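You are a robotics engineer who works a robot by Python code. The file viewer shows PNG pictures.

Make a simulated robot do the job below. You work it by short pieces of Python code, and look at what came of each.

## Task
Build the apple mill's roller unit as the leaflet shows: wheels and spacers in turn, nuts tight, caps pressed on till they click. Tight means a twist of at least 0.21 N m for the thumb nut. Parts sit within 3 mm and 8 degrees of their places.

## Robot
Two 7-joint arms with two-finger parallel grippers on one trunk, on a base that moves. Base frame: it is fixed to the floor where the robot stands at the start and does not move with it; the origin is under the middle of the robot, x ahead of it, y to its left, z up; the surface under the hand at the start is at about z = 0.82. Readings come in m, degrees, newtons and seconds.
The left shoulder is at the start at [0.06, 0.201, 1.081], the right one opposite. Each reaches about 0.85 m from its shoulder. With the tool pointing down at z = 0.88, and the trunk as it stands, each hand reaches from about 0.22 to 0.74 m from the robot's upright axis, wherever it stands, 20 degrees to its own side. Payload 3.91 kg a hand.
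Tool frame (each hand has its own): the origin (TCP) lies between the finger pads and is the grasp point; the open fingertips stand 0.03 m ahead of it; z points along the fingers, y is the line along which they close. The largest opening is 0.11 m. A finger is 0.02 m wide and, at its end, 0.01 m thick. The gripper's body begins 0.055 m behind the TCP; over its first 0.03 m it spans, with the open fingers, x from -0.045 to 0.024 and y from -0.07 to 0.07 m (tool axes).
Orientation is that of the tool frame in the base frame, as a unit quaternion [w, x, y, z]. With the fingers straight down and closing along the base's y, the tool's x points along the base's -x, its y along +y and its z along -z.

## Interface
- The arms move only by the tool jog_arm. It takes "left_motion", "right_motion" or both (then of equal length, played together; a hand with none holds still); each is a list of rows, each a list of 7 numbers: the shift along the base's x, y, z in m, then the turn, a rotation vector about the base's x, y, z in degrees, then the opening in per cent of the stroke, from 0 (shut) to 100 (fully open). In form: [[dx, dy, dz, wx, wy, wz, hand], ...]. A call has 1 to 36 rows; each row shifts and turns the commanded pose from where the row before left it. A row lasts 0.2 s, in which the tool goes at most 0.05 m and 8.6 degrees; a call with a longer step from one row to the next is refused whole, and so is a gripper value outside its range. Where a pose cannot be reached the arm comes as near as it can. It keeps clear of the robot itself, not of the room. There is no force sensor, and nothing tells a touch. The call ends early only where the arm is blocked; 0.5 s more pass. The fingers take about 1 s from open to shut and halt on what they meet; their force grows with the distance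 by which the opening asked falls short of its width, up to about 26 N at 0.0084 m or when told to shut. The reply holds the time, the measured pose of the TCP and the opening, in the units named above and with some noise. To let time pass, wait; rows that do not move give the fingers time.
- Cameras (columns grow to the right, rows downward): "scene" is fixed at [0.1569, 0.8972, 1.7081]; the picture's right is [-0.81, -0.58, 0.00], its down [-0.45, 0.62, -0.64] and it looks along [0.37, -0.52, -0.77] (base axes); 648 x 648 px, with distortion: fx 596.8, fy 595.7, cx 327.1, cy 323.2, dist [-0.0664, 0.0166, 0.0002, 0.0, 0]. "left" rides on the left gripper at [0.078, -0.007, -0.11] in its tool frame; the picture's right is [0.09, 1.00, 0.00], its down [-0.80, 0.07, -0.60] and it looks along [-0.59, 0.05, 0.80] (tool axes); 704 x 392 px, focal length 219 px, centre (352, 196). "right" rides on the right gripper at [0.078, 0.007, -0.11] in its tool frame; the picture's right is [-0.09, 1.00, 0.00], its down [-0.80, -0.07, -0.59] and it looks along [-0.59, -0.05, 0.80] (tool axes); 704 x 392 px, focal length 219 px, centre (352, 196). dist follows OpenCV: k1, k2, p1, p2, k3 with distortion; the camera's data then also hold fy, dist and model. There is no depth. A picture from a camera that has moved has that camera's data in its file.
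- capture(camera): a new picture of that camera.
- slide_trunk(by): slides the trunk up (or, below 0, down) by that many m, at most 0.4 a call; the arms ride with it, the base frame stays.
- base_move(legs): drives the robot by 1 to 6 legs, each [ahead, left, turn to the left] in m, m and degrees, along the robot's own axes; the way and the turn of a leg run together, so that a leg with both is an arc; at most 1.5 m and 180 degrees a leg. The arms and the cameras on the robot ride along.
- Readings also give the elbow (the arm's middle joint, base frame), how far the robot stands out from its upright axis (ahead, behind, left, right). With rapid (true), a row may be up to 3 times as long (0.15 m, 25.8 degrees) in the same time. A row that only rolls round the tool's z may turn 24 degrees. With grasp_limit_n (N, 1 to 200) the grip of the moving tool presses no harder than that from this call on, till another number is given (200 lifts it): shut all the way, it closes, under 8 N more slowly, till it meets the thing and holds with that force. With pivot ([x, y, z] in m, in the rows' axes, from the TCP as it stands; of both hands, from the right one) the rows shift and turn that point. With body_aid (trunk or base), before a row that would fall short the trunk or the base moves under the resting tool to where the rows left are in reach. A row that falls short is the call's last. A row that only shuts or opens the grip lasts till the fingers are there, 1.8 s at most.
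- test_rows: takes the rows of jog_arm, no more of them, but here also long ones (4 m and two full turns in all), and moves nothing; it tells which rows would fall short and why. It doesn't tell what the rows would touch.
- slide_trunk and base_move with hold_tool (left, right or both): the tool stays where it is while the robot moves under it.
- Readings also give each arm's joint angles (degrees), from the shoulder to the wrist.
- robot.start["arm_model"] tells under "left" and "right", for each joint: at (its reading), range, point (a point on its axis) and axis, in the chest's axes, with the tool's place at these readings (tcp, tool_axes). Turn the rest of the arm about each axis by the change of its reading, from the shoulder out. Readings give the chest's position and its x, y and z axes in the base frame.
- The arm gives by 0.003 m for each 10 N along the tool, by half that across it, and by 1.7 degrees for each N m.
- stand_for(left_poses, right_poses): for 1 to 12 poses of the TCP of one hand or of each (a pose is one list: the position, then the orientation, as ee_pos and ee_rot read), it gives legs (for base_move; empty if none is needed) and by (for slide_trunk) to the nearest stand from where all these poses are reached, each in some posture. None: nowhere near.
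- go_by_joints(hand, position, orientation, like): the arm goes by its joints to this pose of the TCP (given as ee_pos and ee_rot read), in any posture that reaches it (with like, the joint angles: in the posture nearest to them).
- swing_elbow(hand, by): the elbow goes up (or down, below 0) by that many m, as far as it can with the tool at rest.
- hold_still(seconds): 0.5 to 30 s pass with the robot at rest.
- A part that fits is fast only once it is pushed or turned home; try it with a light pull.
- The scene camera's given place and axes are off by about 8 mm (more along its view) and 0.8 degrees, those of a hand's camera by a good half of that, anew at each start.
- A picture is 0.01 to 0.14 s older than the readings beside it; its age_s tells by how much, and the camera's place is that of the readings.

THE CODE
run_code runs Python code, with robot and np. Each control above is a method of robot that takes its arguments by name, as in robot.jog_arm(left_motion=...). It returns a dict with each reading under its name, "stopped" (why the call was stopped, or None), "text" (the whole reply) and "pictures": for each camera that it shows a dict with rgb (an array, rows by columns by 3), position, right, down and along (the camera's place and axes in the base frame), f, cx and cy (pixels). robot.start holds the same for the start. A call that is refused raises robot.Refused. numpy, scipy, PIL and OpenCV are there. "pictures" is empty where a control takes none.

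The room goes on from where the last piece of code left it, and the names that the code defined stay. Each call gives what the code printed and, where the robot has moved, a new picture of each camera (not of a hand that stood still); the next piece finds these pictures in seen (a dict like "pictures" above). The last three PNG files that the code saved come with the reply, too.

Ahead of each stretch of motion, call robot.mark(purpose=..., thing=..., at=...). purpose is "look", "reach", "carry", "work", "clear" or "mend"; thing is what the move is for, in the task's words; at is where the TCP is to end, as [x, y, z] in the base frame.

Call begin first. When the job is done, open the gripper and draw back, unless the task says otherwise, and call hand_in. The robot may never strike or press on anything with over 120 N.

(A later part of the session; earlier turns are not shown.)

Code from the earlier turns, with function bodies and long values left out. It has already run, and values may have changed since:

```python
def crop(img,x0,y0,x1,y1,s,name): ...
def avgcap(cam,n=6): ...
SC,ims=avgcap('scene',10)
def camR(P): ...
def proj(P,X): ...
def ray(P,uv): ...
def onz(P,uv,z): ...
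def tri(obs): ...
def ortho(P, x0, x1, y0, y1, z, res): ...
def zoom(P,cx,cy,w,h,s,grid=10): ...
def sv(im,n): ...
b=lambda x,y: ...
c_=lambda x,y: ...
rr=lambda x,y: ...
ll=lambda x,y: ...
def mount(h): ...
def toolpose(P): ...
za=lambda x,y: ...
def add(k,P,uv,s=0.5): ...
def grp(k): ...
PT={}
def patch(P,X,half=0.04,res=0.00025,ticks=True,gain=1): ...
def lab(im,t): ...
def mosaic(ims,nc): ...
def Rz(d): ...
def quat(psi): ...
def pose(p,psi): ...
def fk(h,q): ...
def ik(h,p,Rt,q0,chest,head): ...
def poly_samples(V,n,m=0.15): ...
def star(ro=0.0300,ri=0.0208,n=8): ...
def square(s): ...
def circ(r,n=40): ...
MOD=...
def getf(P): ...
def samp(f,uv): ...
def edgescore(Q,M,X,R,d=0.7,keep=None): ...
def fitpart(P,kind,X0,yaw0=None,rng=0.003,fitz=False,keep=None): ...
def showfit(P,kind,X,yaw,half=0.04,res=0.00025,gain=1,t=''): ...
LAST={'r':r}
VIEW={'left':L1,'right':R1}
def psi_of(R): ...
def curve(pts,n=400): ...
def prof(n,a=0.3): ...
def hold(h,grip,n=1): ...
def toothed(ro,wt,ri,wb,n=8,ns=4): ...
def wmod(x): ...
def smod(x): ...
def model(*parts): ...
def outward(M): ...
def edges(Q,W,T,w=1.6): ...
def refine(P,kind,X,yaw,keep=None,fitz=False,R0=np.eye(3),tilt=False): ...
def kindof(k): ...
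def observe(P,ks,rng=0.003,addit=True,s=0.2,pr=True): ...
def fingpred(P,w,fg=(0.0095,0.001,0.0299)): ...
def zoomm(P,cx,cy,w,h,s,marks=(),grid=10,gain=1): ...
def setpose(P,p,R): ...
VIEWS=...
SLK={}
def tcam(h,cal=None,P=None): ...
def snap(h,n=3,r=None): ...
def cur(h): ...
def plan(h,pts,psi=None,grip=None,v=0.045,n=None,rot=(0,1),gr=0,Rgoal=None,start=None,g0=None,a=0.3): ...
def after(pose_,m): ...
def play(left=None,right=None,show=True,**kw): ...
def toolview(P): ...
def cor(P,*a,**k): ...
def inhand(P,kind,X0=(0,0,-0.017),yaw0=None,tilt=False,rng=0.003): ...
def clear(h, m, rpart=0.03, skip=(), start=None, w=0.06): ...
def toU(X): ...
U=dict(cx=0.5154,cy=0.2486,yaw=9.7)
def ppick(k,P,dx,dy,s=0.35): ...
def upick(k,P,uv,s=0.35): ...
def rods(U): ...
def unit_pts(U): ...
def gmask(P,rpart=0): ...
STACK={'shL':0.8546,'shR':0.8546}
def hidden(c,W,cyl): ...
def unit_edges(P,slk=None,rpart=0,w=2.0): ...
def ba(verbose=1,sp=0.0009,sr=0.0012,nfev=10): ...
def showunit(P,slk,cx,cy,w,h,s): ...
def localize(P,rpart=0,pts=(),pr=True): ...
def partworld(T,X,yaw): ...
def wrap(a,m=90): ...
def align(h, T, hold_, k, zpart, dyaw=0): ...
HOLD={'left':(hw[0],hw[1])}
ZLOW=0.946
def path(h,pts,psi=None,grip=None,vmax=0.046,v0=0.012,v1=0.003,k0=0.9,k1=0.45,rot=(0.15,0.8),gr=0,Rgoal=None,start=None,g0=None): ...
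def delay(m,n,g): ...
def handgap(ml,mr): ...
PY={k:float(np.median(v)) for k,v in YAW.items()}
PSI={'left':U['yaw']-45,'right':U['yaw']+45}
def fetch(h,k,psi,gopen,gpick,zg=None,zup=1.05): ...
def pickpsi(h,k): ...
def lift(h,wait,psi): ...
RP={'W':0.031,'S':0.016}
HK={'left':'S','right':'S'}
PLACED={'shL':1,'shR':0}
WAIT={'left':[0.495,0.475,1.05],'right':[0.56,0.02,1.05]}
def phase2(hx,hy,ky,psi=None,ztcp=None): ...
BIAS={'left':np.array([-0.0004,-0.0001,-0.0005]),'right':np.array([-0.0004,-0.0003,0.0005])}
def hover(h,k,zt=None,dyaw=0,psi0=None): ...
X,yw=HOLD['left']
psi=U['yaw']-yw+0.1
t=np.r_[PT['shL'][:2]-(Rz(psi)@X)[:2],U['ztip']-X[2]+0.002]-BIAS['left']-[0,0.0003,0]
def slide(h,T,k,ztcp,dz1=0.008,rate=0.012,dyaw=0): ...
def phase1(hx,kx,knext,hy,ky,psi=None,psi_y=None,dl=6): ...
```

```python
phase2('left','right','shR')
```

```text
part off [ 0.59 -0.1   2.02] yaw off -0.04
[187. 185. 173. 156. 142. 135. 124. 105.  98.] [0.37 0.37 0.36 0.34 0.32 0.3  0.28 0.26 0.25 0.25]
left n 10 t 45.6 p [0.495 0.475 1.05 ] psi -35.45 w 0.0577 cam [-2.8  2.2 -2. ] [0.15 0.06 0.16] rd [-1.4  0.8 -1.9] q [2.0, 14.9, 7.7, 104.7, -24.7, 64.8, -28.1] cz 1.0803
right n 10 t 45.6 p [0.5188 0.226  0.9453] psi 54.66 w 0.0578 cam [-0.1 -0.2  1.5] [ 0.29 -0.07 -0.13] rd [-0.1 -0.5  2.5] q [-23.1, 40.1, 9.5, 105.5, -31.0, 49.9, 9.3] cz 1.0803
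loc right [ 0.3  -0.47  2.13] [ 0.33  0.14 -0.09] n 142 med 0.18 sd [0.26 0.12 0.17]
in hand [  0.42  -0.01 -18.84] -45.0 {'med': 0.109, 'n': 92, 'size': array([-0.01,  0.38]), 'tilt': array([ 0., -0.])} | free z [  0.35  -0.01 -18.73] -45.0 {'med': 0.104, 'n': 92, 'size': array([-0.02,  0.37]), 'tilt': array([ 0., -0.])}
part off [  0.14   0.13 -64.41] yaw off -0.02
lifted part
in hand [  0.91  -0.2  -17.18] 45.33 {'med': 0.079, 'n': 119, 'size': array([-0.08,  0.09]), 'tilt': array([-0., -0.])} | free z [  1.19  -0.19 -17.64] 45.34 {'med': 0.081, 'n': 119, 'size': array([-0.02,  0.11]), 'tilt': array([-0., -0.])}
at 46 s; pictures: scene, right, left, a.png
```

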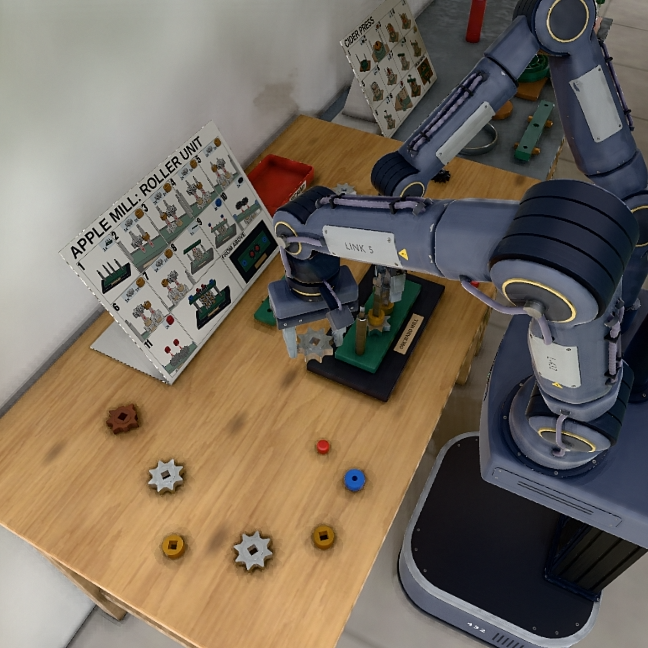

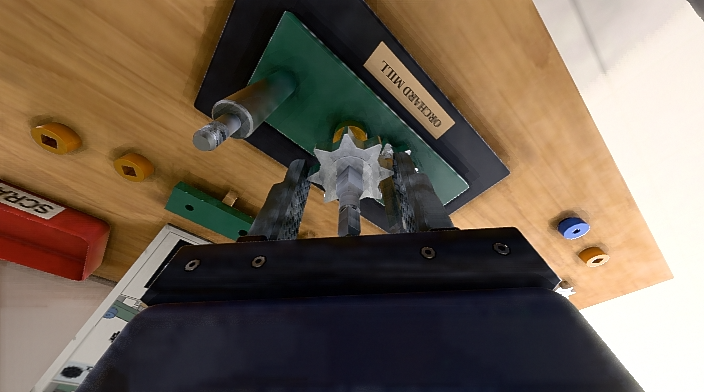

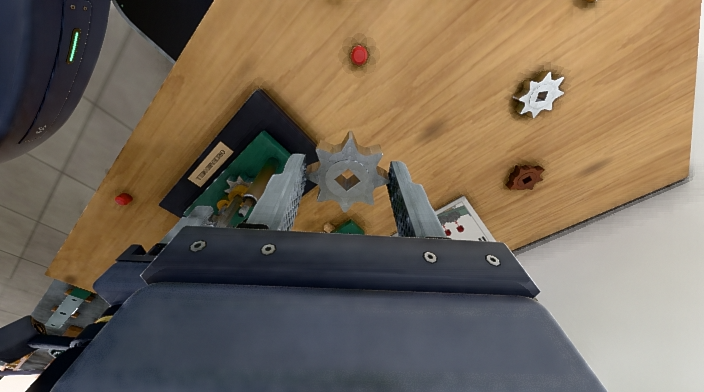

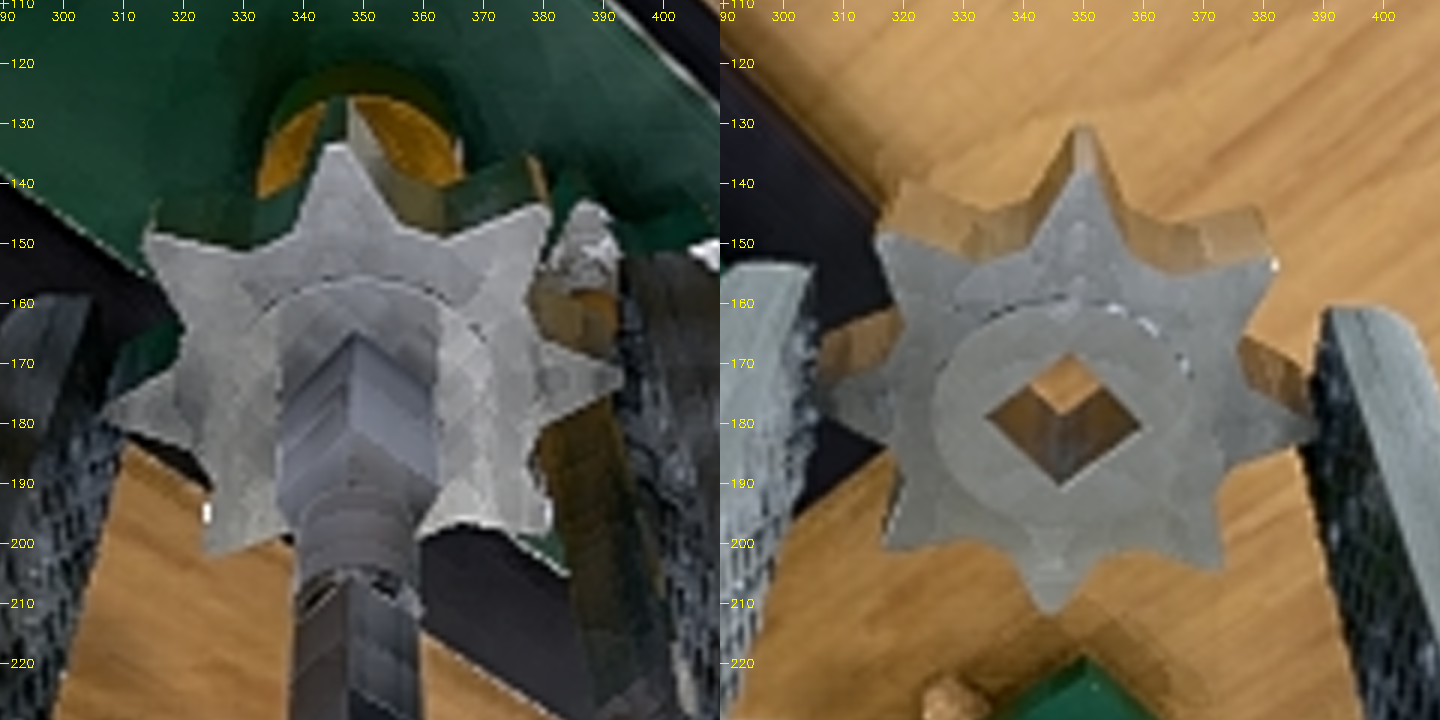

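```python
BIAS['right']=np.array([0.0,-0.0004,0.0008])
phase1('right','shR','S5','left','shL')
```

```text
[  7.  14.  14.  14.  32.  39.  56.  75. 108. 146. 177. 183. 185. 187. 187. 187.] [98. 98. 98. 98. 98. 98. 82. 55. 43. 36. 31. 28. 13.  7.  7.  7.  7.] [0.25 0.25 0.25 0.26 0.29 0.33 0.35 0.35 0.35 0.36 0.36 0.35 0.35 0.35 0.35 0.35 0.35]
left n 17 t 50.5 p [0.5109 0.2715 1.0126] psi -35.79 w 0.0577 cam [-0.5 -0.6  0.9] [ 0.38 -0.   -0.2 ] rd [-0.7 -0.1  0.3] q [-21.0, 31.7, 13.8, 103.3, -28.0, 60.8, 5.1] cz 1.0799
right n 17 t 50.5 p [0.7668 0.0347 0.8536] psi 60.55 w 0.0502 cam [0.5 0.2 0.1] [ 0.16 -0.2   0.07] rd [1.1 1.2 0.3] q [8.4, 60.4, 7.0, 63.0, -30.8, 58.6, -39.4] cz 1.0799
loc left [-0.61  0.5   0.01] [ 0.42  0.02 -0.13] n 158 med 0.06 sd [0.3  0.27 0.22]
in hand [  1.05  -0.18 -17.37] 45.2 {'med': 0.094, 'n': 117, 'size': array([-0.09, -0.02]), 'tilt': array([-0., -0.])} | free z [  1.42  -0.15 -17.96] 45.2 {'med': 0.098, 'n': 117, 'size': array([-0.02,  0.  ]), 'tilt': array([-0., -0.])}
part off [-0.36  0.45  1.97] yaw off -0.26
next part
in hand [ -0.88  -0.05 -17.1 ] -44.36 {'med': 0.057, 'n': 96, 'size': array([-0.1 , -0.06]), 'tilt': array([-0.,  0.])} | free z [ -0.36  -0.1  -17.97] -44.35 {'med': 0.056, 'n': 96, 'size': array([ 0.  , -0.01]), 'tilt': array([-0.,  0.])}
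at 51 s; pictures: scene, right, left, a.png
```

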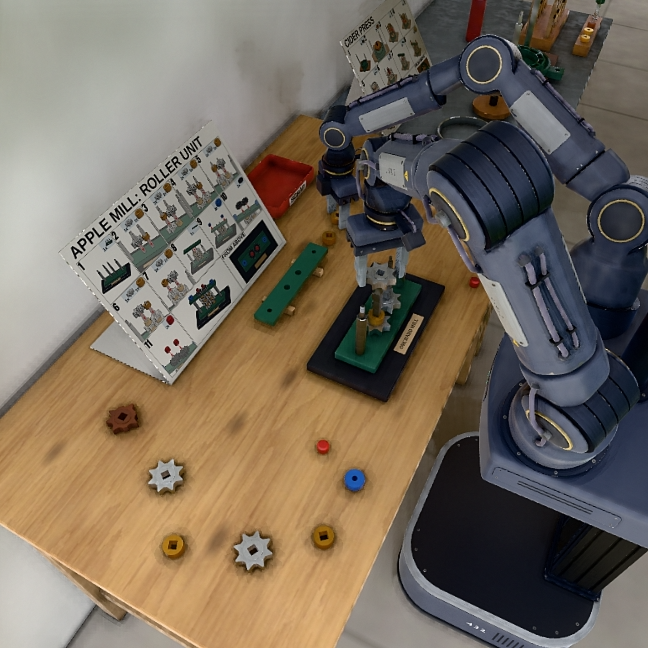

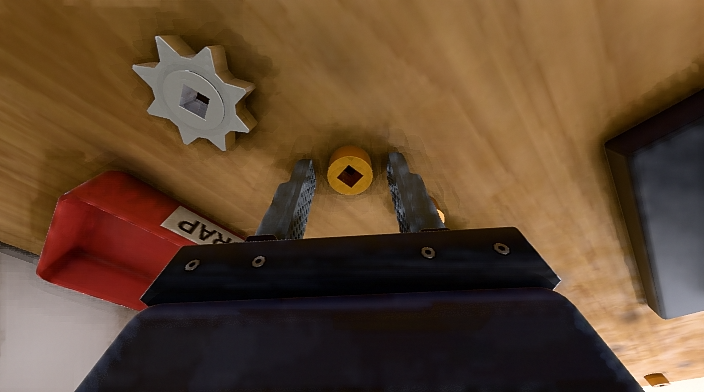

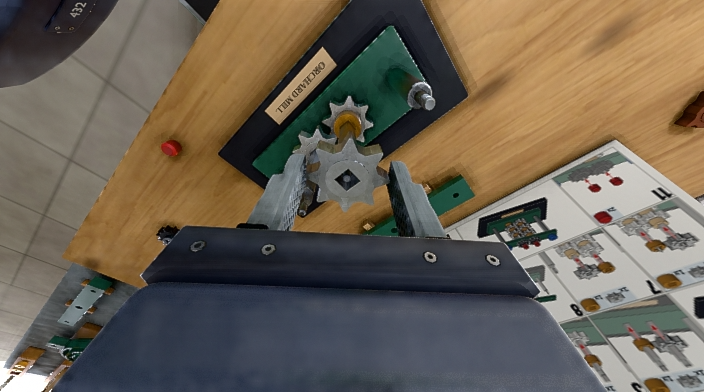

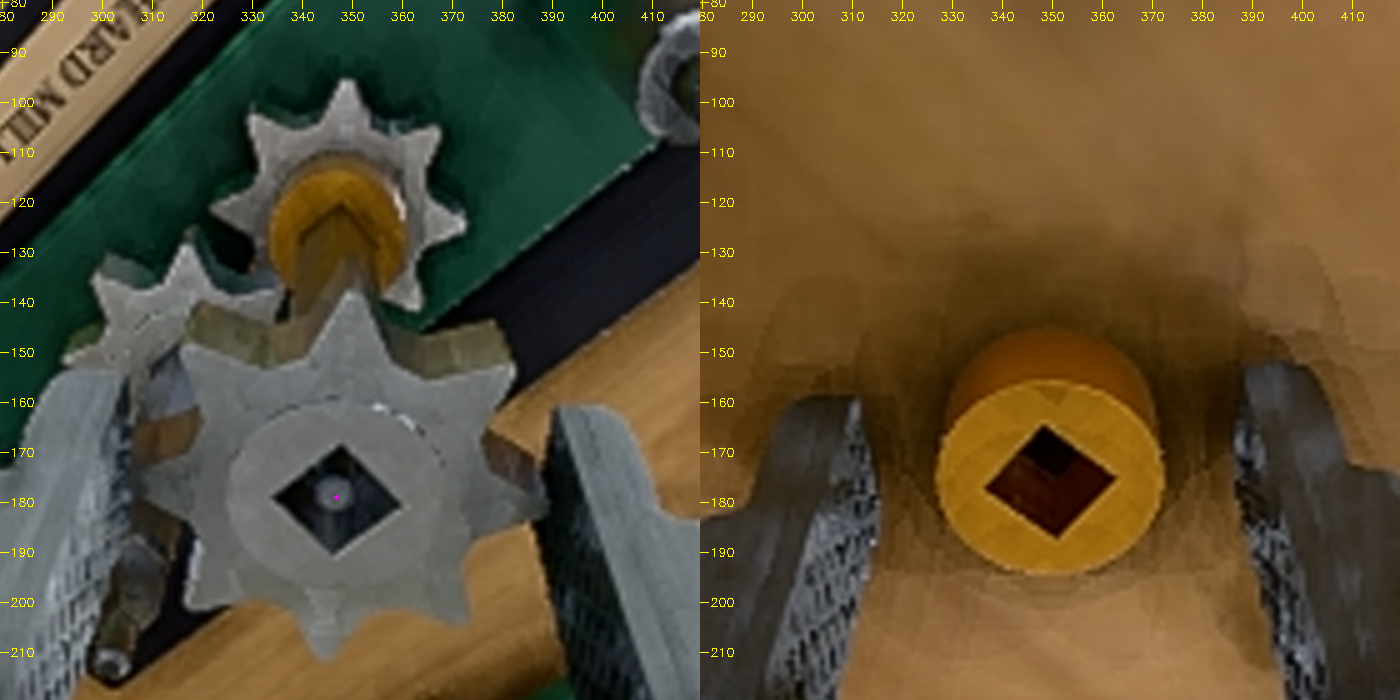

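```python
def stackz(P,k,kind,z0,rpart=0.031,rng=0.012,dyaw=0):
    Q=cor(P,slk=SLK.get(id(P))); M=MOD[kind]; M=tuple(a[M[2]==0] for a in M); m=gmask(P,rpart); R=Rz(U['yaw']+dyaw); best=[]
    for z in np.arange(z0-rng,z0+rng,0.0005):
        X=np.r_[PT[k][:2],z]; W=M[0]@R.T+X; uv=np.clip(np.round(proj(Q,W)).astype(int),0,[m.shape[1]-1,m.shape[0]-1])
        keep=(m[uv[:,1],uv[:,0]]==0)&~hidden(Q['position'],W,[(PT[j][:2],0.009,z,U['ztip']) for j in('shL','shR')])
        if keep.sum()>6: best.append((edgescore(Q,M,X,R,0.7,keep),z,keep.sum()))
    best.sort(reverse=True); print(k,kind,'expect %.4f'%z0,'found',[(round(s,2),round(z,4),int(n)) for s,z,n in best[:2]])
V=VIEW['left']; zg=U['zg']
stackz(V,'shL','W',zg+0.016); stackz(V,'shL','S',zg+0.032); stackz(V,'shR','W',zg+0.032)
```

```text
shL W expect 0.8708 found [(np.float32(2.67), np.float64(0.8713), 39), (np.float32(2.67), np.float64(0.8718), 39)]
shL S expect 0.8868 found [(np.float32(1.57), np.float64(0.8878), 18), (np.float32(1.57), np.float64(0.8883), 18)]
shR W expect 0.8868 found [(np.float32(2.59), np.float64(0.8878), 12), (np.float32(2.58), np.float64(0.8883), 12)]
at 51 s; pictures: none, as the robot has not moved
```

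```python
phase2('right','left','shL')
```

```text
part off [-0.36  0.45  1.97] yaw off -0.26
[187. 185. 174. 155. 141. 132. 112. 104. 103.] [0.35 0.35 0.34 0.32 0.3  0.29 0.27 0.26 0.26 0.26]
left n 10 t 54.2 p [0.5113 0.2712 0.946 ] psi -35.52 w 0.0577 cam [ 0.1  1.1 -0.1] [ 0.49  0.11 -0.34] rd [-0.1 -0.6 -0.3] q [-20.2, 38.9, 10.5, 106.9, -32.3, 49.8, 7.9] cz 1.0799
right n 10 t 54.2 p [0.56 0.02 1.05] psi 54.55 w 0.0295 cam [ 0.8  0.8 -0.9] [ 0.19 -0.05  0.07] rd [-0.6  1.6 -2.2] q [1.7, 13.7, 9.4, 106.8, -24.6, 64.5, -25.8] cz 1.0799
loc left [ 0.01  0.71 -0.69] [ 0.38  0.1  -0.37] n 145 med 0.11 sd [0.22 0.14 0.17]
in hand [  1.29  -0.06 -17.6 ] 45.38 {'med': 0.152, 'n': 98, 'size': array([-0.03,  0.17]), 'tilt': array([0., 0.])} | free z [ -0.39  -0.16 -14.85] 45.41 {'med': 0.135, 'n': 97, 'size': array([-0.34,  0.01]), 'tilt': array([ 0., -0.])}
part off [  0.6    0.19 -65.29] yaw off -0.23
lifted part
in hand [ -1.06   0.07 -17.53] -44.93 {'med': 0.068, 'n': 94, 'size': array([-0.19,  0.12]), 'tilt': array([-0.,  0.])} | free z [ -0.11  -0.02 -19.1 ] -44.96 {'med': 0.068, 'n': 94, 'size': array([-0.01,  0.2 ]), 'tilt': array([-0.,  0.])}
at 54 s; pictures: scene, right, left, a.png
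```

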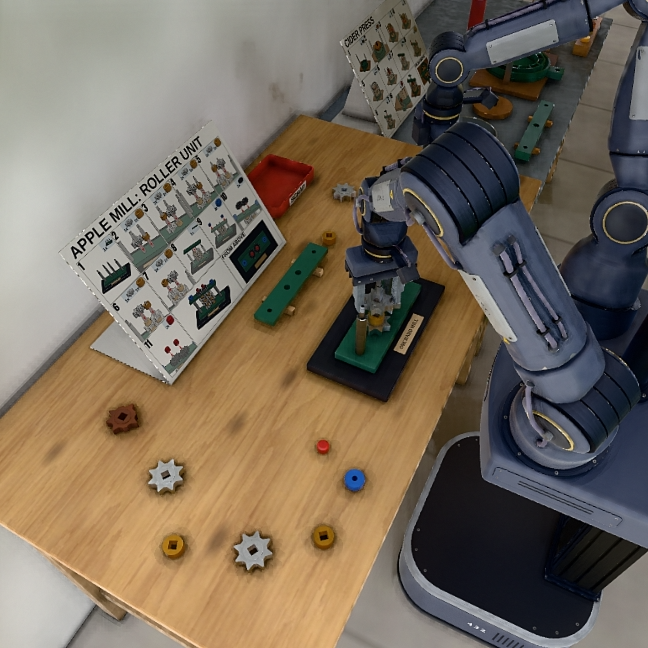

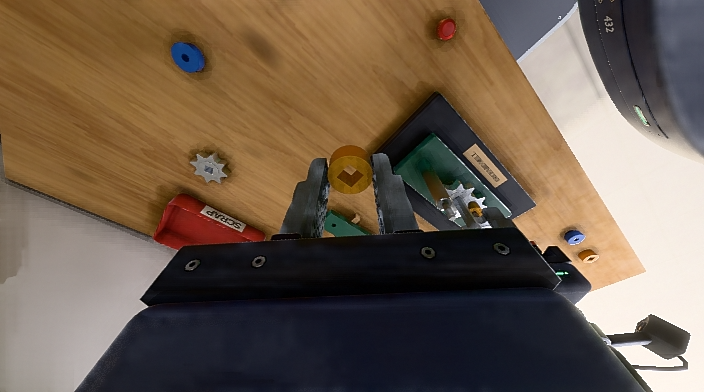

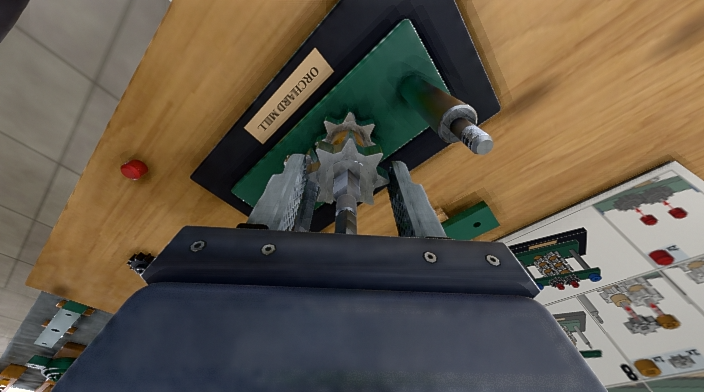

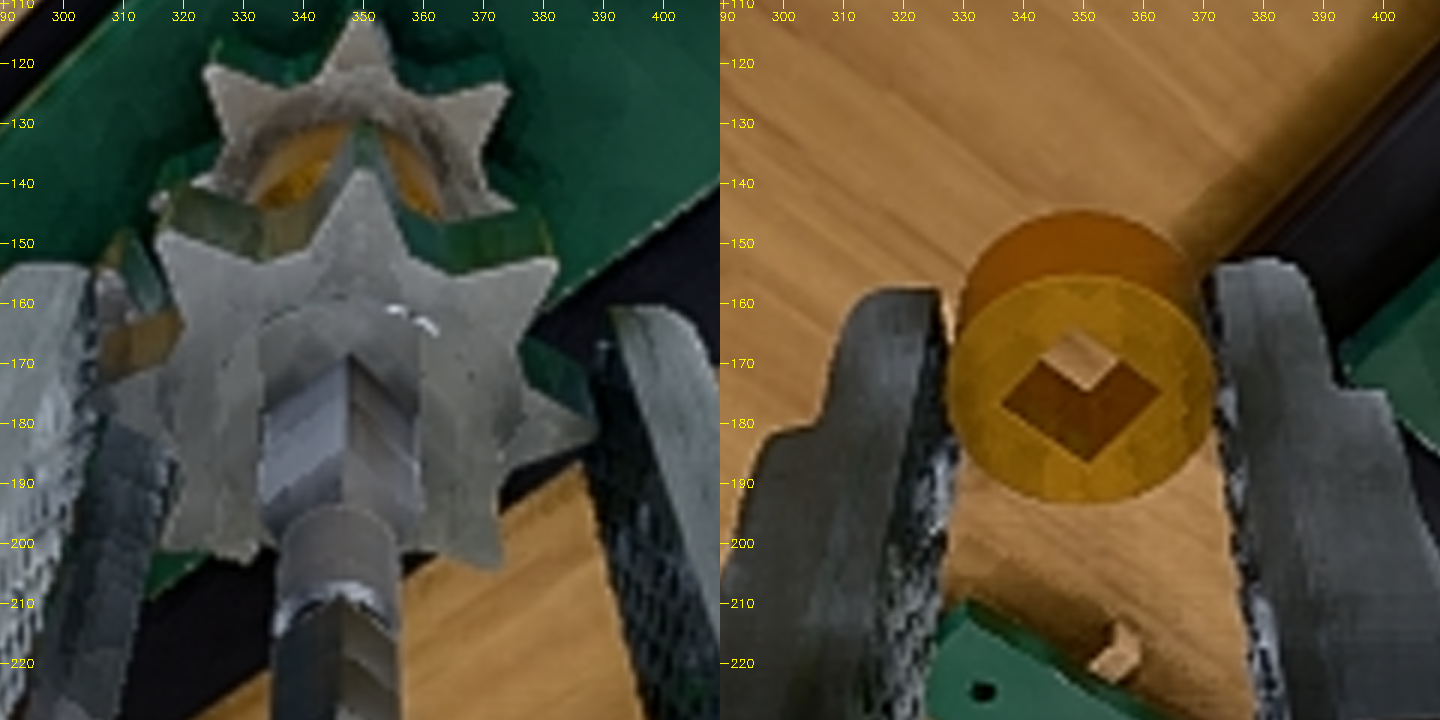

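```python
BIAS['left']=np.array([-0.0002,0.0004,-0.0002])
phase1('left','shL','S3','right','shR')
V=VIEW['right']; stackz(V,'shL','W',zg+0.048,0.016); stackz(V,'shR','W',zg+0.032,0.016)
```

```text
[  8.  14.  14.  16.  35.  52.  60.  76. 102. 136. 173. 201. 224. 236. 241. 243. 244. 244.] [113. 113. 113. 113. 113. 113.  96.  64.  45.  44.  31.  26.  13.   6.   6.   6.   6.] [0.26 0.26 0.26 0.26 0.31 0.35 0.38 0.38 0.38 0.38 0.39 0.41 0.43 0.44 0.44 0.44 0.44 0.44]
left n 18 t 59.5 p [0.3572 0.6399 0.8536] psi 5.90 w 0.0508 cam [0.6 1.9 0.3] [0.07 0.23 0.11] rd [-0.9  1.3 -0.6] q [26.1, 26.2, -17.0, 118.1, -19.1, 25.0, -27.8] cz 1.0804
right n 18 t 59.5 p [0.5196 0.2267 1.0123] psi 54.47 w 0.0295 cam [-2.1  0.1  0.8] [ 0.06 -0.28  0.11] rd [-1.1 -0.4  1.7] q [-21.9, 33.4, 15.0, 101.7, -28.3, 61.1, 7.6] cz 1.0804
loc right [-0.75 -0.67  1.57] [0.15 0.03 0.07] n 166 med 0.11 sd [0.31 0.23 0.2 ]
in hand [ -0.62   0.05 -18.16] -44.69 {'med': 0.071, 'n': 95, 'size': array([-0.07,  0.07]), 'tilt': array([0., 0.])} | free z [ -0.36   0.03 -18.58] -44.7 {'med': 0.07, 'n': 95, 'size': array([-0.01,  0.08]), 'tilt': array([0., 0.])}
part off [-0.67 -0.09  2.6 ] yaw off 0.31
next part
in hand [  0.44  -1.64 -17.1 ] -46.16 {'med': 0.076, 'n': 92, 'size': array([-0.  ,  0.09]), 'tilt': array([0., 0.])} | free z [  0.36  -1.65 -16.96] -46.17 {'med': 0.082, 'n': 93, 'size': array([-0.01,  0.08]), 'tilt': array([0., 0.])}
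shL W expect 0.9028 found [(np.float32(2.89), np.float64(0.9043), 33), (np.float32(2.88), np.float64(0.9048), 32)]
shR W expect 0.8868 found [(np.float32(2.82), np.float64(0.8888), 61), (np.float32(2.81), np.float64(0.8893), 61)]
at 59 s; pictures: scene, right, left, a.png
```

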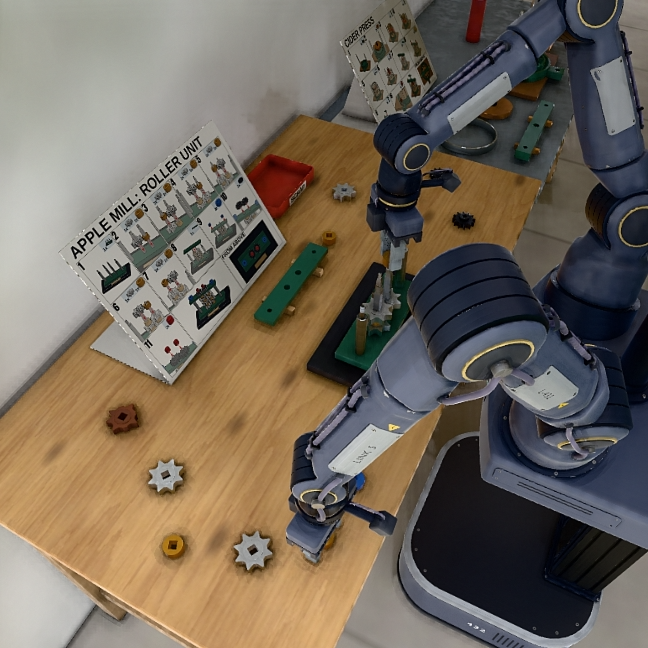

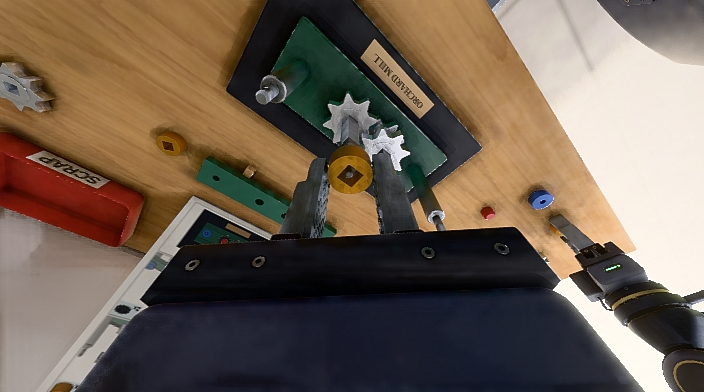

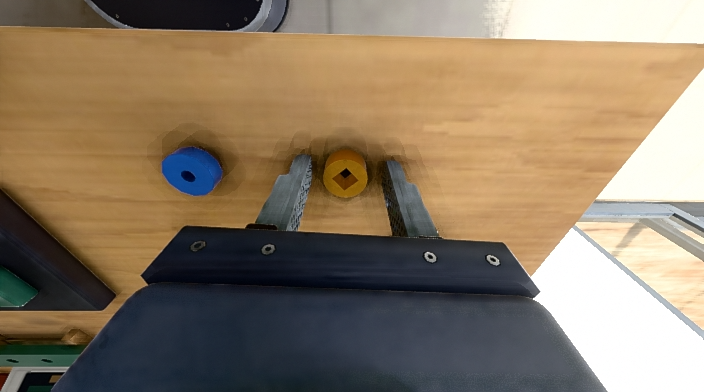

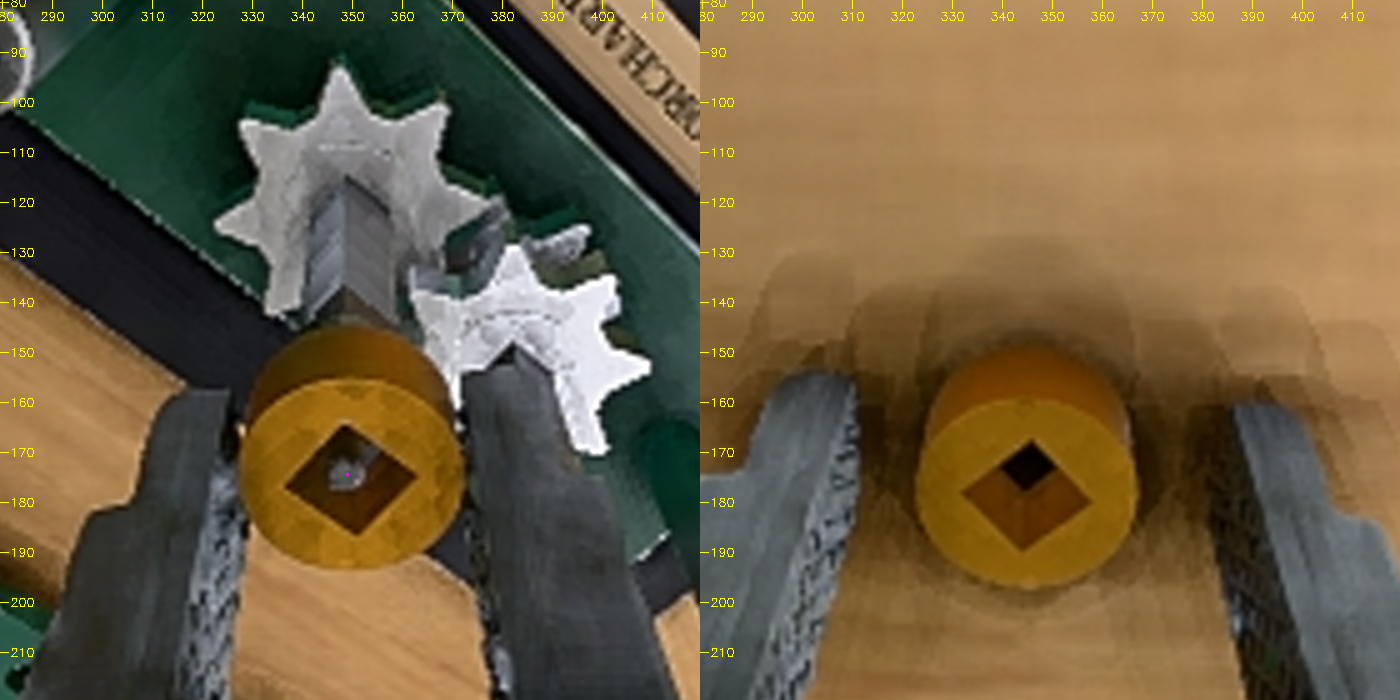

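```python
phase2('left','right','shR')
```

```text
part off [-0.67 -0.09  2.6 ] yaw off 0.31
[244. 242. 230. 210. 189. 171. 158. 149. 134. 112.  98.] [0.44 0.44 0.43 0.41 0.38 0.36 0.34 0.32 0.29 0.27 0.25]
left n 11 t 63.6 p [0.495 0.475 1.05 ] psi -35.45 w 0.0295 cam [-0.2 -0.9 -1. ] [-0.02  0.05 -0.16] rd [ 0.4 -0.9 -0.9] q [-4.5, 14.9, 0.4, 104.2, -22.4, 64.4, -30.0] cz 1.0805
right n 11 t 63.6 p [0.5202 0.2268 0.9444] psi 54.17 w 0.0295 cam [-0.5 -1.4  0.9] [ 0.31 -0.04 -0.16] rd [-0.5 -1.1  1.5] q [-20.4, 40.5, 12.8, 105.5, -33.6, 50.6, 11.7] cz 1.0805
loc right [-0.14 -1.3   1.41] [ 0.34  0.13 -0.07] n 156 med 0.18 sd [0.23 0.11 0.15]
in hand [ -0.54   0.05 -18.33] -37.25 {'med': 0.14, 'n': 75, 'size': array([-0.01, -0.2 ]), 'tilt': array([-0.,  0.])} | free z [ -0.54   0.07 -18.21] -38.85 {'med': 0.131, 'n': 74, 'size': array([ 0.01, -0.05]), 'tilt': array([-0.,  0.])}
part off [  0.58  -0.56 -65.48] yaw off -0.14
lifted part
in hand [  0.43  -0.29 -17.03] -46.59 {'med': 0.073, 'n': 94, 'size': array([-0.09,  0.16]), 'tilt': array([0., 0.])} | free z [  0.84  -0.27 -17.71] -46.61 {'med': 0.075, 'n': 95, 'size': array([-0.01,  0.19]), 'tilt': array([0., 0.])}
at 64 s; pictures: scene, right, left, a.png
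```

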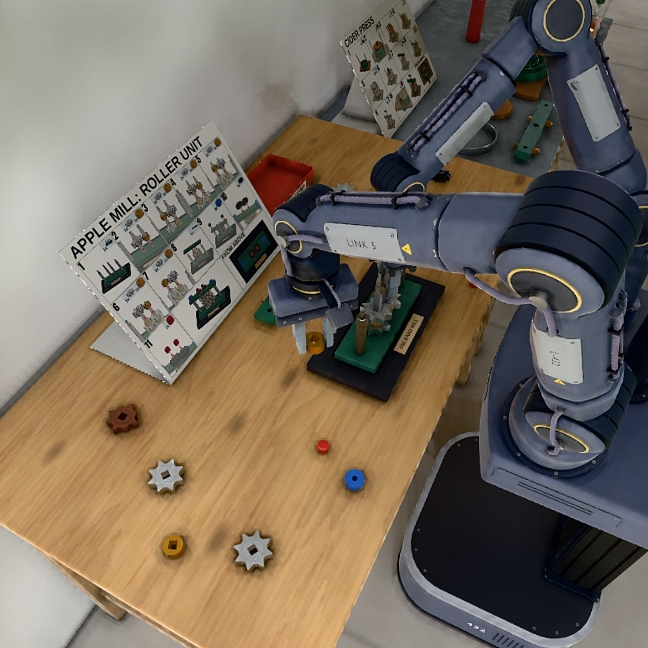

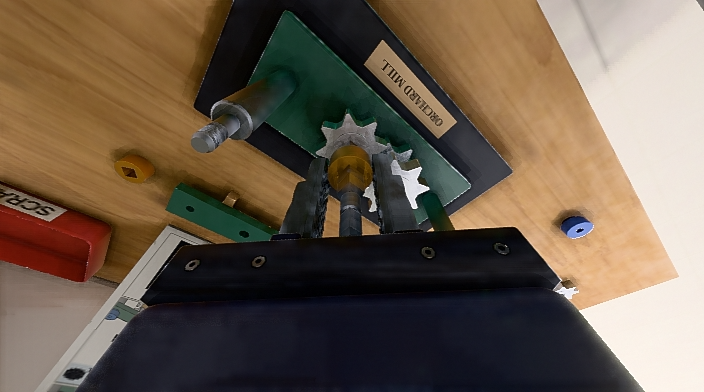

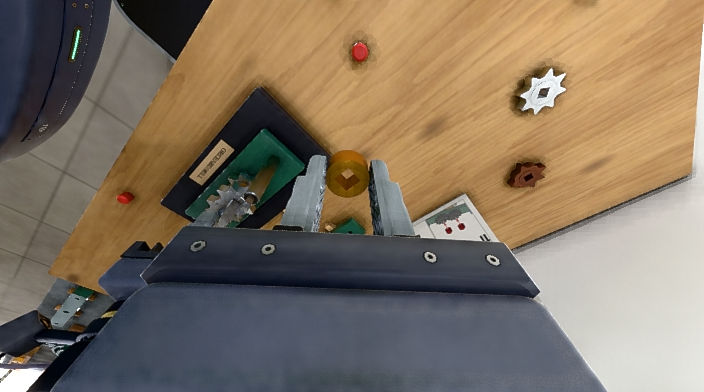

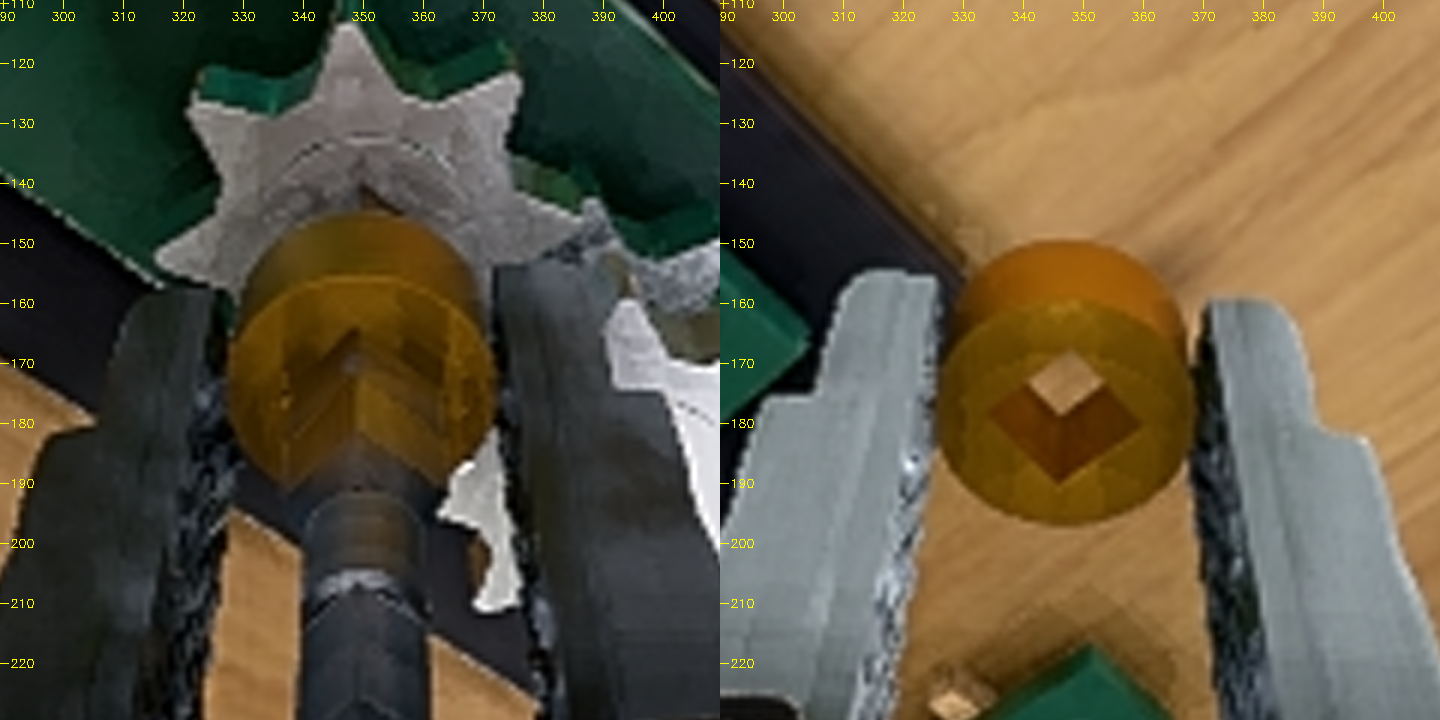

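```python
Vt=[V for V in VIEWS if V['cam']=='right' and np.linalg.norm(V['cmd'][0][:2]-PT['S5'][:2])<0.01][0]
tray=[tri([(cor(Vt),(107,171)),(cor(SC),b(334,68))]),onz(cor(Vt),[(107,171),(180,200),(240,232)],0.8208),onz(cor(Vt),[(107,171),(180,200),(240,232)],0.85)]
print(tray, PT['W5'])
mx,g=fetch('right','W5',pickpsi('right','W5'),42,72); print(robot.test_rows(right_motion=mx.tolist())['text'])
```

```text
[(array([ 0.9059, -0.0613,  0.8406]), [array([-22.7122,   7.7601]), array([1.1569, 4.5811])]), array([[ 0.915 , -0.0604,  0.8208],
       [ 0.8964, -0.0158,  0.8208],
       [ 0.8862,  0.0349,  0.8208]]), array([[ 0.8746, -0.0535,  0.85  ],
       [ 0.8599, -0.0183,  0.85  ],
       [ 0.8519,  0.0217,  0.85  ]])] [ 0.8099 -0.0498  0.8363]
every row is in reach
at 64 s; pictures: scene
```

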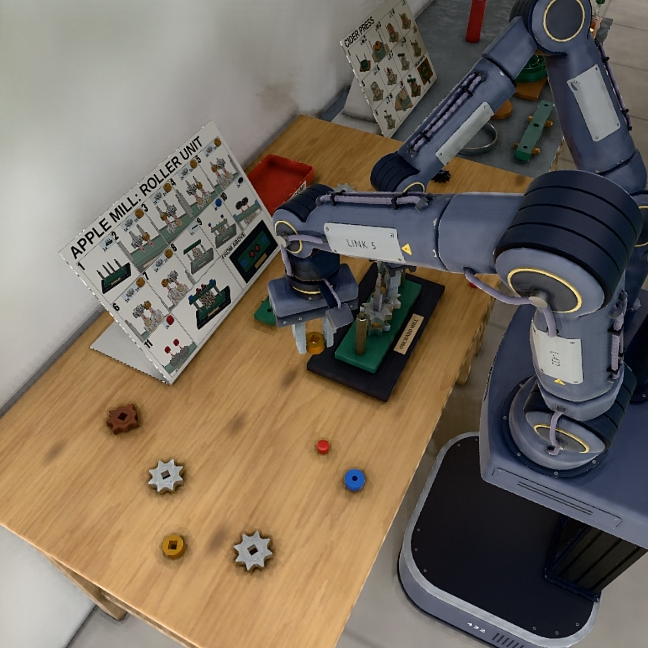

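```python
BIAS['right']=np.array([-0.0003,-0.0006,0.001])
phase1('right','shR','W5','left','shL')
V=VIEW['left']; stackz(V,'shL','W',zg+0.048,0.016); stackz(V,'shR','S',zg+0.048,0.016)
```

```text
[  6.  12.  12.  12.  29.  42.  56.  79. 115. 155. 195. 222. 243. 255. 259. 261. 262. 262.] [107. 107. 107. 107. 107. 107.  91.  61.  44.  42.  31.  25.  13.   7.   7.   7.   7.] [0.25 0.25 0.25 0.26 0.29 0.33 0.35 0.35 0.36 0.36 0.38 0.4  0.42 0.43 0.44 0.44 0.44 0.44]
Traceback (most recent call last):
  File "code39", line 2, in <module>
    phase1('right','shR','W5','left','shL')
    ~~~~~~^^^^^^^^^^^^^^^^^^^^^^^^^^^^^^^^^
  File "code31", line 8, in phase1
    print(cx_,cy_,gap); assert cx_.min()>=7 and cy_.min()>=5 and gap.min()>=0.19
                               ^^^^^^^^^^^^^^^^^^^^^^^^^^^^^^^^^^^^^^^^^^^^^^^^^
AssertionError
at 64 s; pictures: none, as the robot has not moved
```

```python
def phase1(hx,kx,knext,hy,ky,psi=None,psi_y=None,dl=6):
    gopen={'W':66,'S':42}[HK[hx]]; gp={'W':72,'S':46}[knext[0]]
    mx,g=fetch(hx,knext,pickpsi(hx,knext) if psi is None else psi,gopen,gp)
    my,t=hover(hy,ky,psi0=psi_y); my=delay(my,dl,0); M={hx:mx,hy:my}
    cx_,cy_=clear(hx,mx,0,w=gopen*0.0011),clear(hy,my,RP[HK[hy]],w=2*RP[HK[hy]]); gap=handgap(M['left'],M['right'])
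    print(cx_.min(),cy_.min(),gap.min()); assert cx_.min()>=5 and cy_.min()>=5 and gap.min()>=0.19
    robot.mark(purpose="reach",thing={'W':'wheel','S':'spacer'}[knext[0]],at=g.tolist())
    play(**M); PLACED[kx]+=1; STACK[kx]=U['zg']+0.016*PLACED[kx]; HK[hx]=knext[0]
    V=VIEW[hy]; LAST['T']=localize(V,RP[HK[hy]]); o=inhand(V,HK[hy],HOLD[hy][0],HOLD[hy][1])
    HOLD[hy]=(0.6*o[0]+0.4*o[2],o[1]); align(hy,LAST['T'],HOLD[hy],ky,U['ztip'])
    print('next part'); o=inhand(VIEW[hx],HK[hx],(0,0,0.8365-cur(hx)[0][2]),wrap(PY[knext]-psi_of(cur(hx)[1]))); HOLD[hx]=(0.5*o[0]+0.5*o[2],o[1])
    sv(np.hstack([zoomm(V,350,150,140,140,4,proj(cor(V,slk=SLK[id(V)]),[PT[ky]])),zoom(VIEW[hx],350,150,140,140,4)]),'a.png')
phase1('right','shR','W5','left','shL')
V=VIEW['left']; stackz(V,'shL','W',zg+0.048,0.016); stackz(V,'shR','S',zg+0.048,0.016)
```

```text
6.0 7.0 0.25
left n 18 t 68.6 p [0.5114 0.271  1.0125] psi -33.86 w 0.0295 cam [-0.2 -0.8  0.3] [ 0.27 -0.11 -0.45] rd [1.5 0.7 0.5] q [-24.3, 31.6, 9.3, 103.2, -25.6, 59.6, 4.7] cz 1.0812
right n 18 t 68.6 p [ 0.8099 -0.0498  0.8536] psi 67.00 w 0.0794 cam [-0.2 -0.2  0.6] [-0.02  0.22 -0.03] rd [-1.7 -1.1  0.5] q [17.1, 65.1, 11.2, 47.3, -32.6, 67.1, -57.3] cz 1.0812
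loc left [ 0.23  0.13 -0.26] [ 0.19 -0.04 -0.42] n 169 med 0.08 sd [0.3  0.28 0.2 ]
in hand [  0.72  -0.25 -17.3 ] -46.05 {'med': 0.088, 'n': 96, 'size': array([0.04, 0.04]), 'tilt': array([-0.,  0.])} | free z [  0.45  -0.26 -16.87] -46.05 {'med': 0.091, 'n': 96, 'size': array([-0.01,  0.02]), 'tilt': array([-0.,  0.])}
part off [ 0.46 -0.2   2.11] yaw off 0.12
next part
in hand [ -0.88  -0.82 -17.1 ] -45.0 {'med': 0.079, 'n': 120, 'size': array([-0.26, -0.06]), 'tilt': array([-0.,  0.])} | free z [  0.32  -0.94 -19.09] -45.03 {'med': 0.076, 'n': 120, 'size': array([-0.02,  0.03]), 'tilt': array([-0.,  0.])}
shL W expect 0.9028 found [(np.float32(2.3), np.float64(0.9028), 54), (np.float32(2.3), np.float64(0.9033), 54)]
shR S expect 0.9028 found [(np.float32(1.39), np.float64(0.9138), 7), (np.float32(1.36), np.float64(0.9098), 14)]
at 69 s; pictures: scene, right, left, a.png
```

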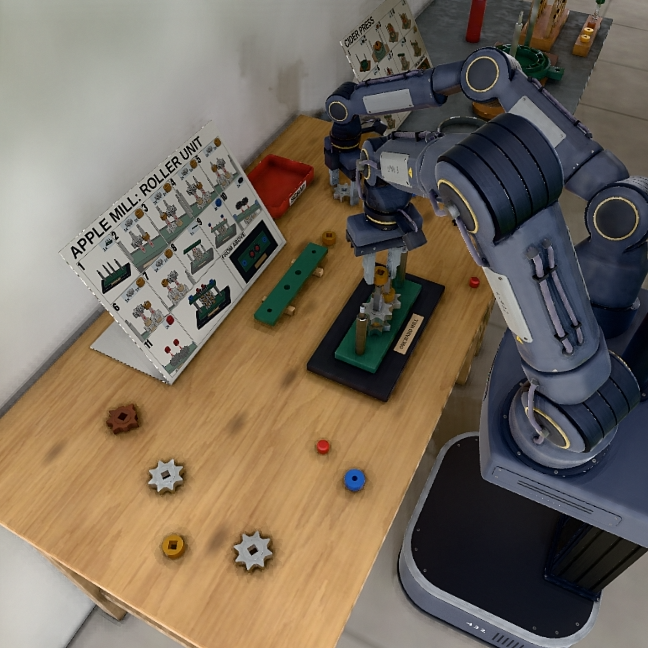

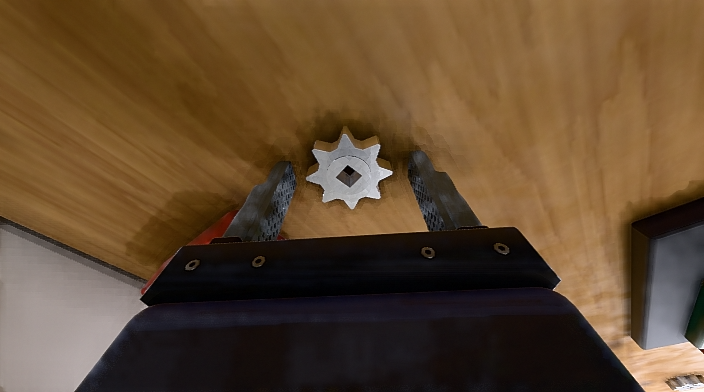

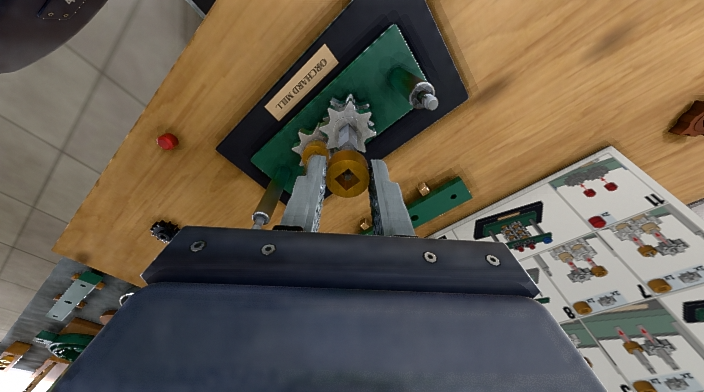

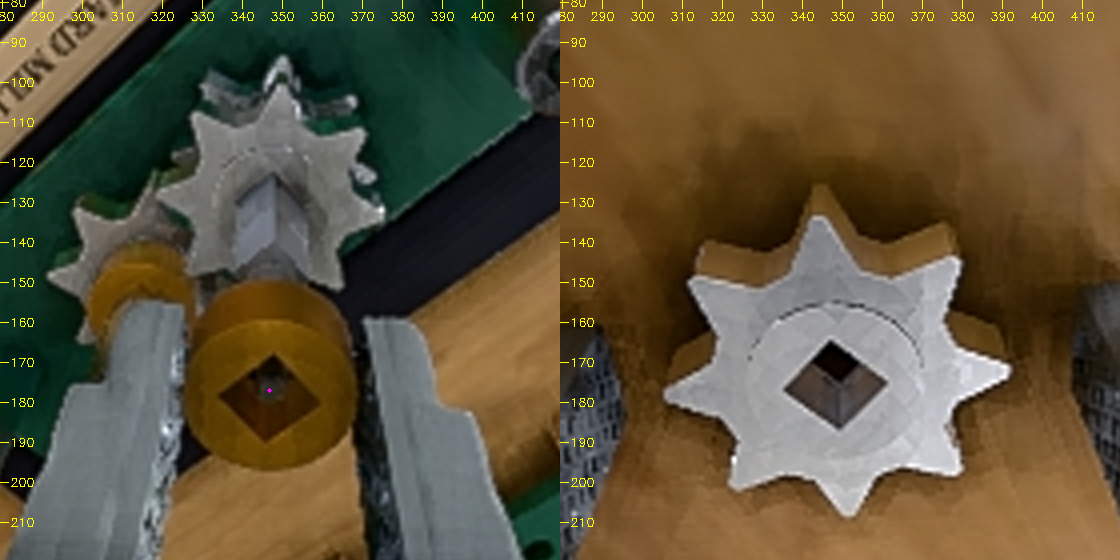

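```python
def ring(P,k,z,r,n=24):
    c=circ(r,n)[0]; return proj(cor(P,slk=SLK.get(id(P))),np.c_[c+PT[k][:2],np.full(n,z)])
V=VIEW['left']
sv(np.hstack([zoomm(V,315,150,60,60,10,ring(V,'shR',z,0.015),gain=1.4) for z in(0.9035,0.9185)]),'a.png')
```

```text
at 69 s; pictures: a.png
```

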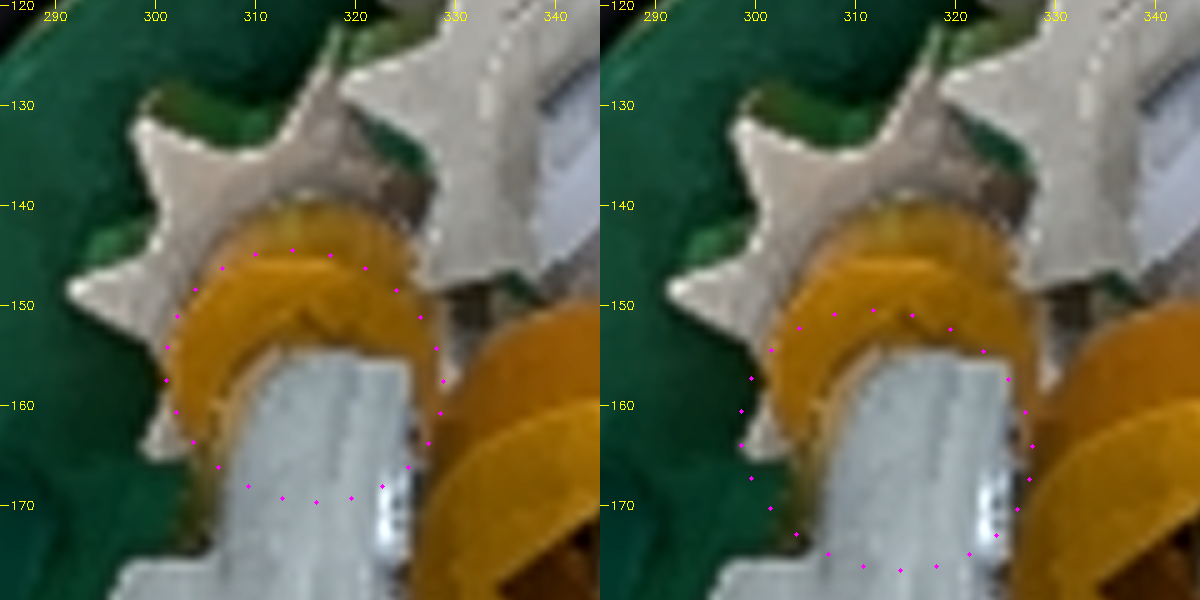

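```python
def phase2(hx,hy,ky,psi=None,ztcp=None):
    X=HOLD[hy][0]; zt=ztcp or max(ZLOW,U['zg']+0.016*(PLACED[ky]+1)+0.002-X[2])
    my,pg=slide(hy,LAST['T'],ky,zt,0.014); my=delay(my,1,0)
    mx=lift(hx,WAIT[hx],PSI[hx] if psi is None else psi); M={hx:mx,hy:my}
    cx_=clear(hx,mx,RP[HK[hx]],w=0.06); gap=handgap(M['left'],M['right']); print(cx_.min(),gap.min()); assert cx_.min()>=10 and gap.min()>=0.19
    robot.mark(purpose="carry",thing={'W':'wheel','S':'spacer'}[HK[hy]],at=pg.tolist())
    play(**M); V=VIEW[hy]; T=localize(V,RP[HK[hy]]); inhand(V,HK[hy],HOLD[hy][0],HOLD[hy][1]); align(hy,T,HOLD[hy],ky,U['ztip'])
    print('lifted part'); o=inhand(VIEW[hx],HK[hx],HOLD[hx][0]*[1,0,1],HOLD[hx][1]); HOLD[hx]=(0.6*o[0]+0.4*o[2],o[1])
    sv(np.hstack([zoom(V,350,170,120,120,4),zoom(VIEW[hx],350,170,120,120,4)]),'a.png')
phase2('right','left','shL')
```

```text
part off [ 0.46 -0.2   2.11] yaw off 0.12
104.0 0.26
left n 10 t 72.5 p [0.511  0.2713 0.9463] psi -33.98 w 0.0295 cam [-1.2 -0.7  0.7] [ 0.38 -0.1  -0.23] rd [ 0.1 -0.7 -0.3] q [-23.6, 38.6, 6.5, 107.1, -29.5, 48.7, 7.5] cz 1.0818
right n 10 t 72.5 p [0.56 0.02 1.05] psi 54.55 w 0.0579 cam [0.3 1.  1.1] [ 0.02 -0.31 -0.2 ] rd [-0.5  0.4  0.8] q [4.8, 13.5, 13.3, 106.8, -25.7, 65.0, -24.7] cz 1.0818
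loc left [-0.16  0.08 -0.11] [ 0.35 -0.02 -0.25] n 160 med 0.12 sd [0.18 0.15 0.15]
in hand [  0.85  -0.26 -17.13] -49.93 {'med': 0.12, 'n': 74, 'size': array([0.03, 0.09]), 'tilt': array([-0.,  0.])} | free z [  0.63  -0.28 -16.82] -51.35 {'med': 0.128, 'n': 76, 'size': array([ 0., -0.]), 'tilt': array([-0.,  0.])}
part off [ -0.39   0.   -63.97] yaw off 0.16
lifted part
in hand [ -0.86   0.04 -18.1 ] -45.33 {'med': 0.081, 'n': 120, 'size': array([-0.21,  0.03]), 'tilt': array([0., 0.])} | free z [  0.09  -0.06 -19.68] -45.35 {'med': 0.079, 'n': 120, 'size': array([-0.03,  0.1 ]), 'tilt': array([0., 0.])}
at 72 s; pictures: scene, right, left, a.png
```

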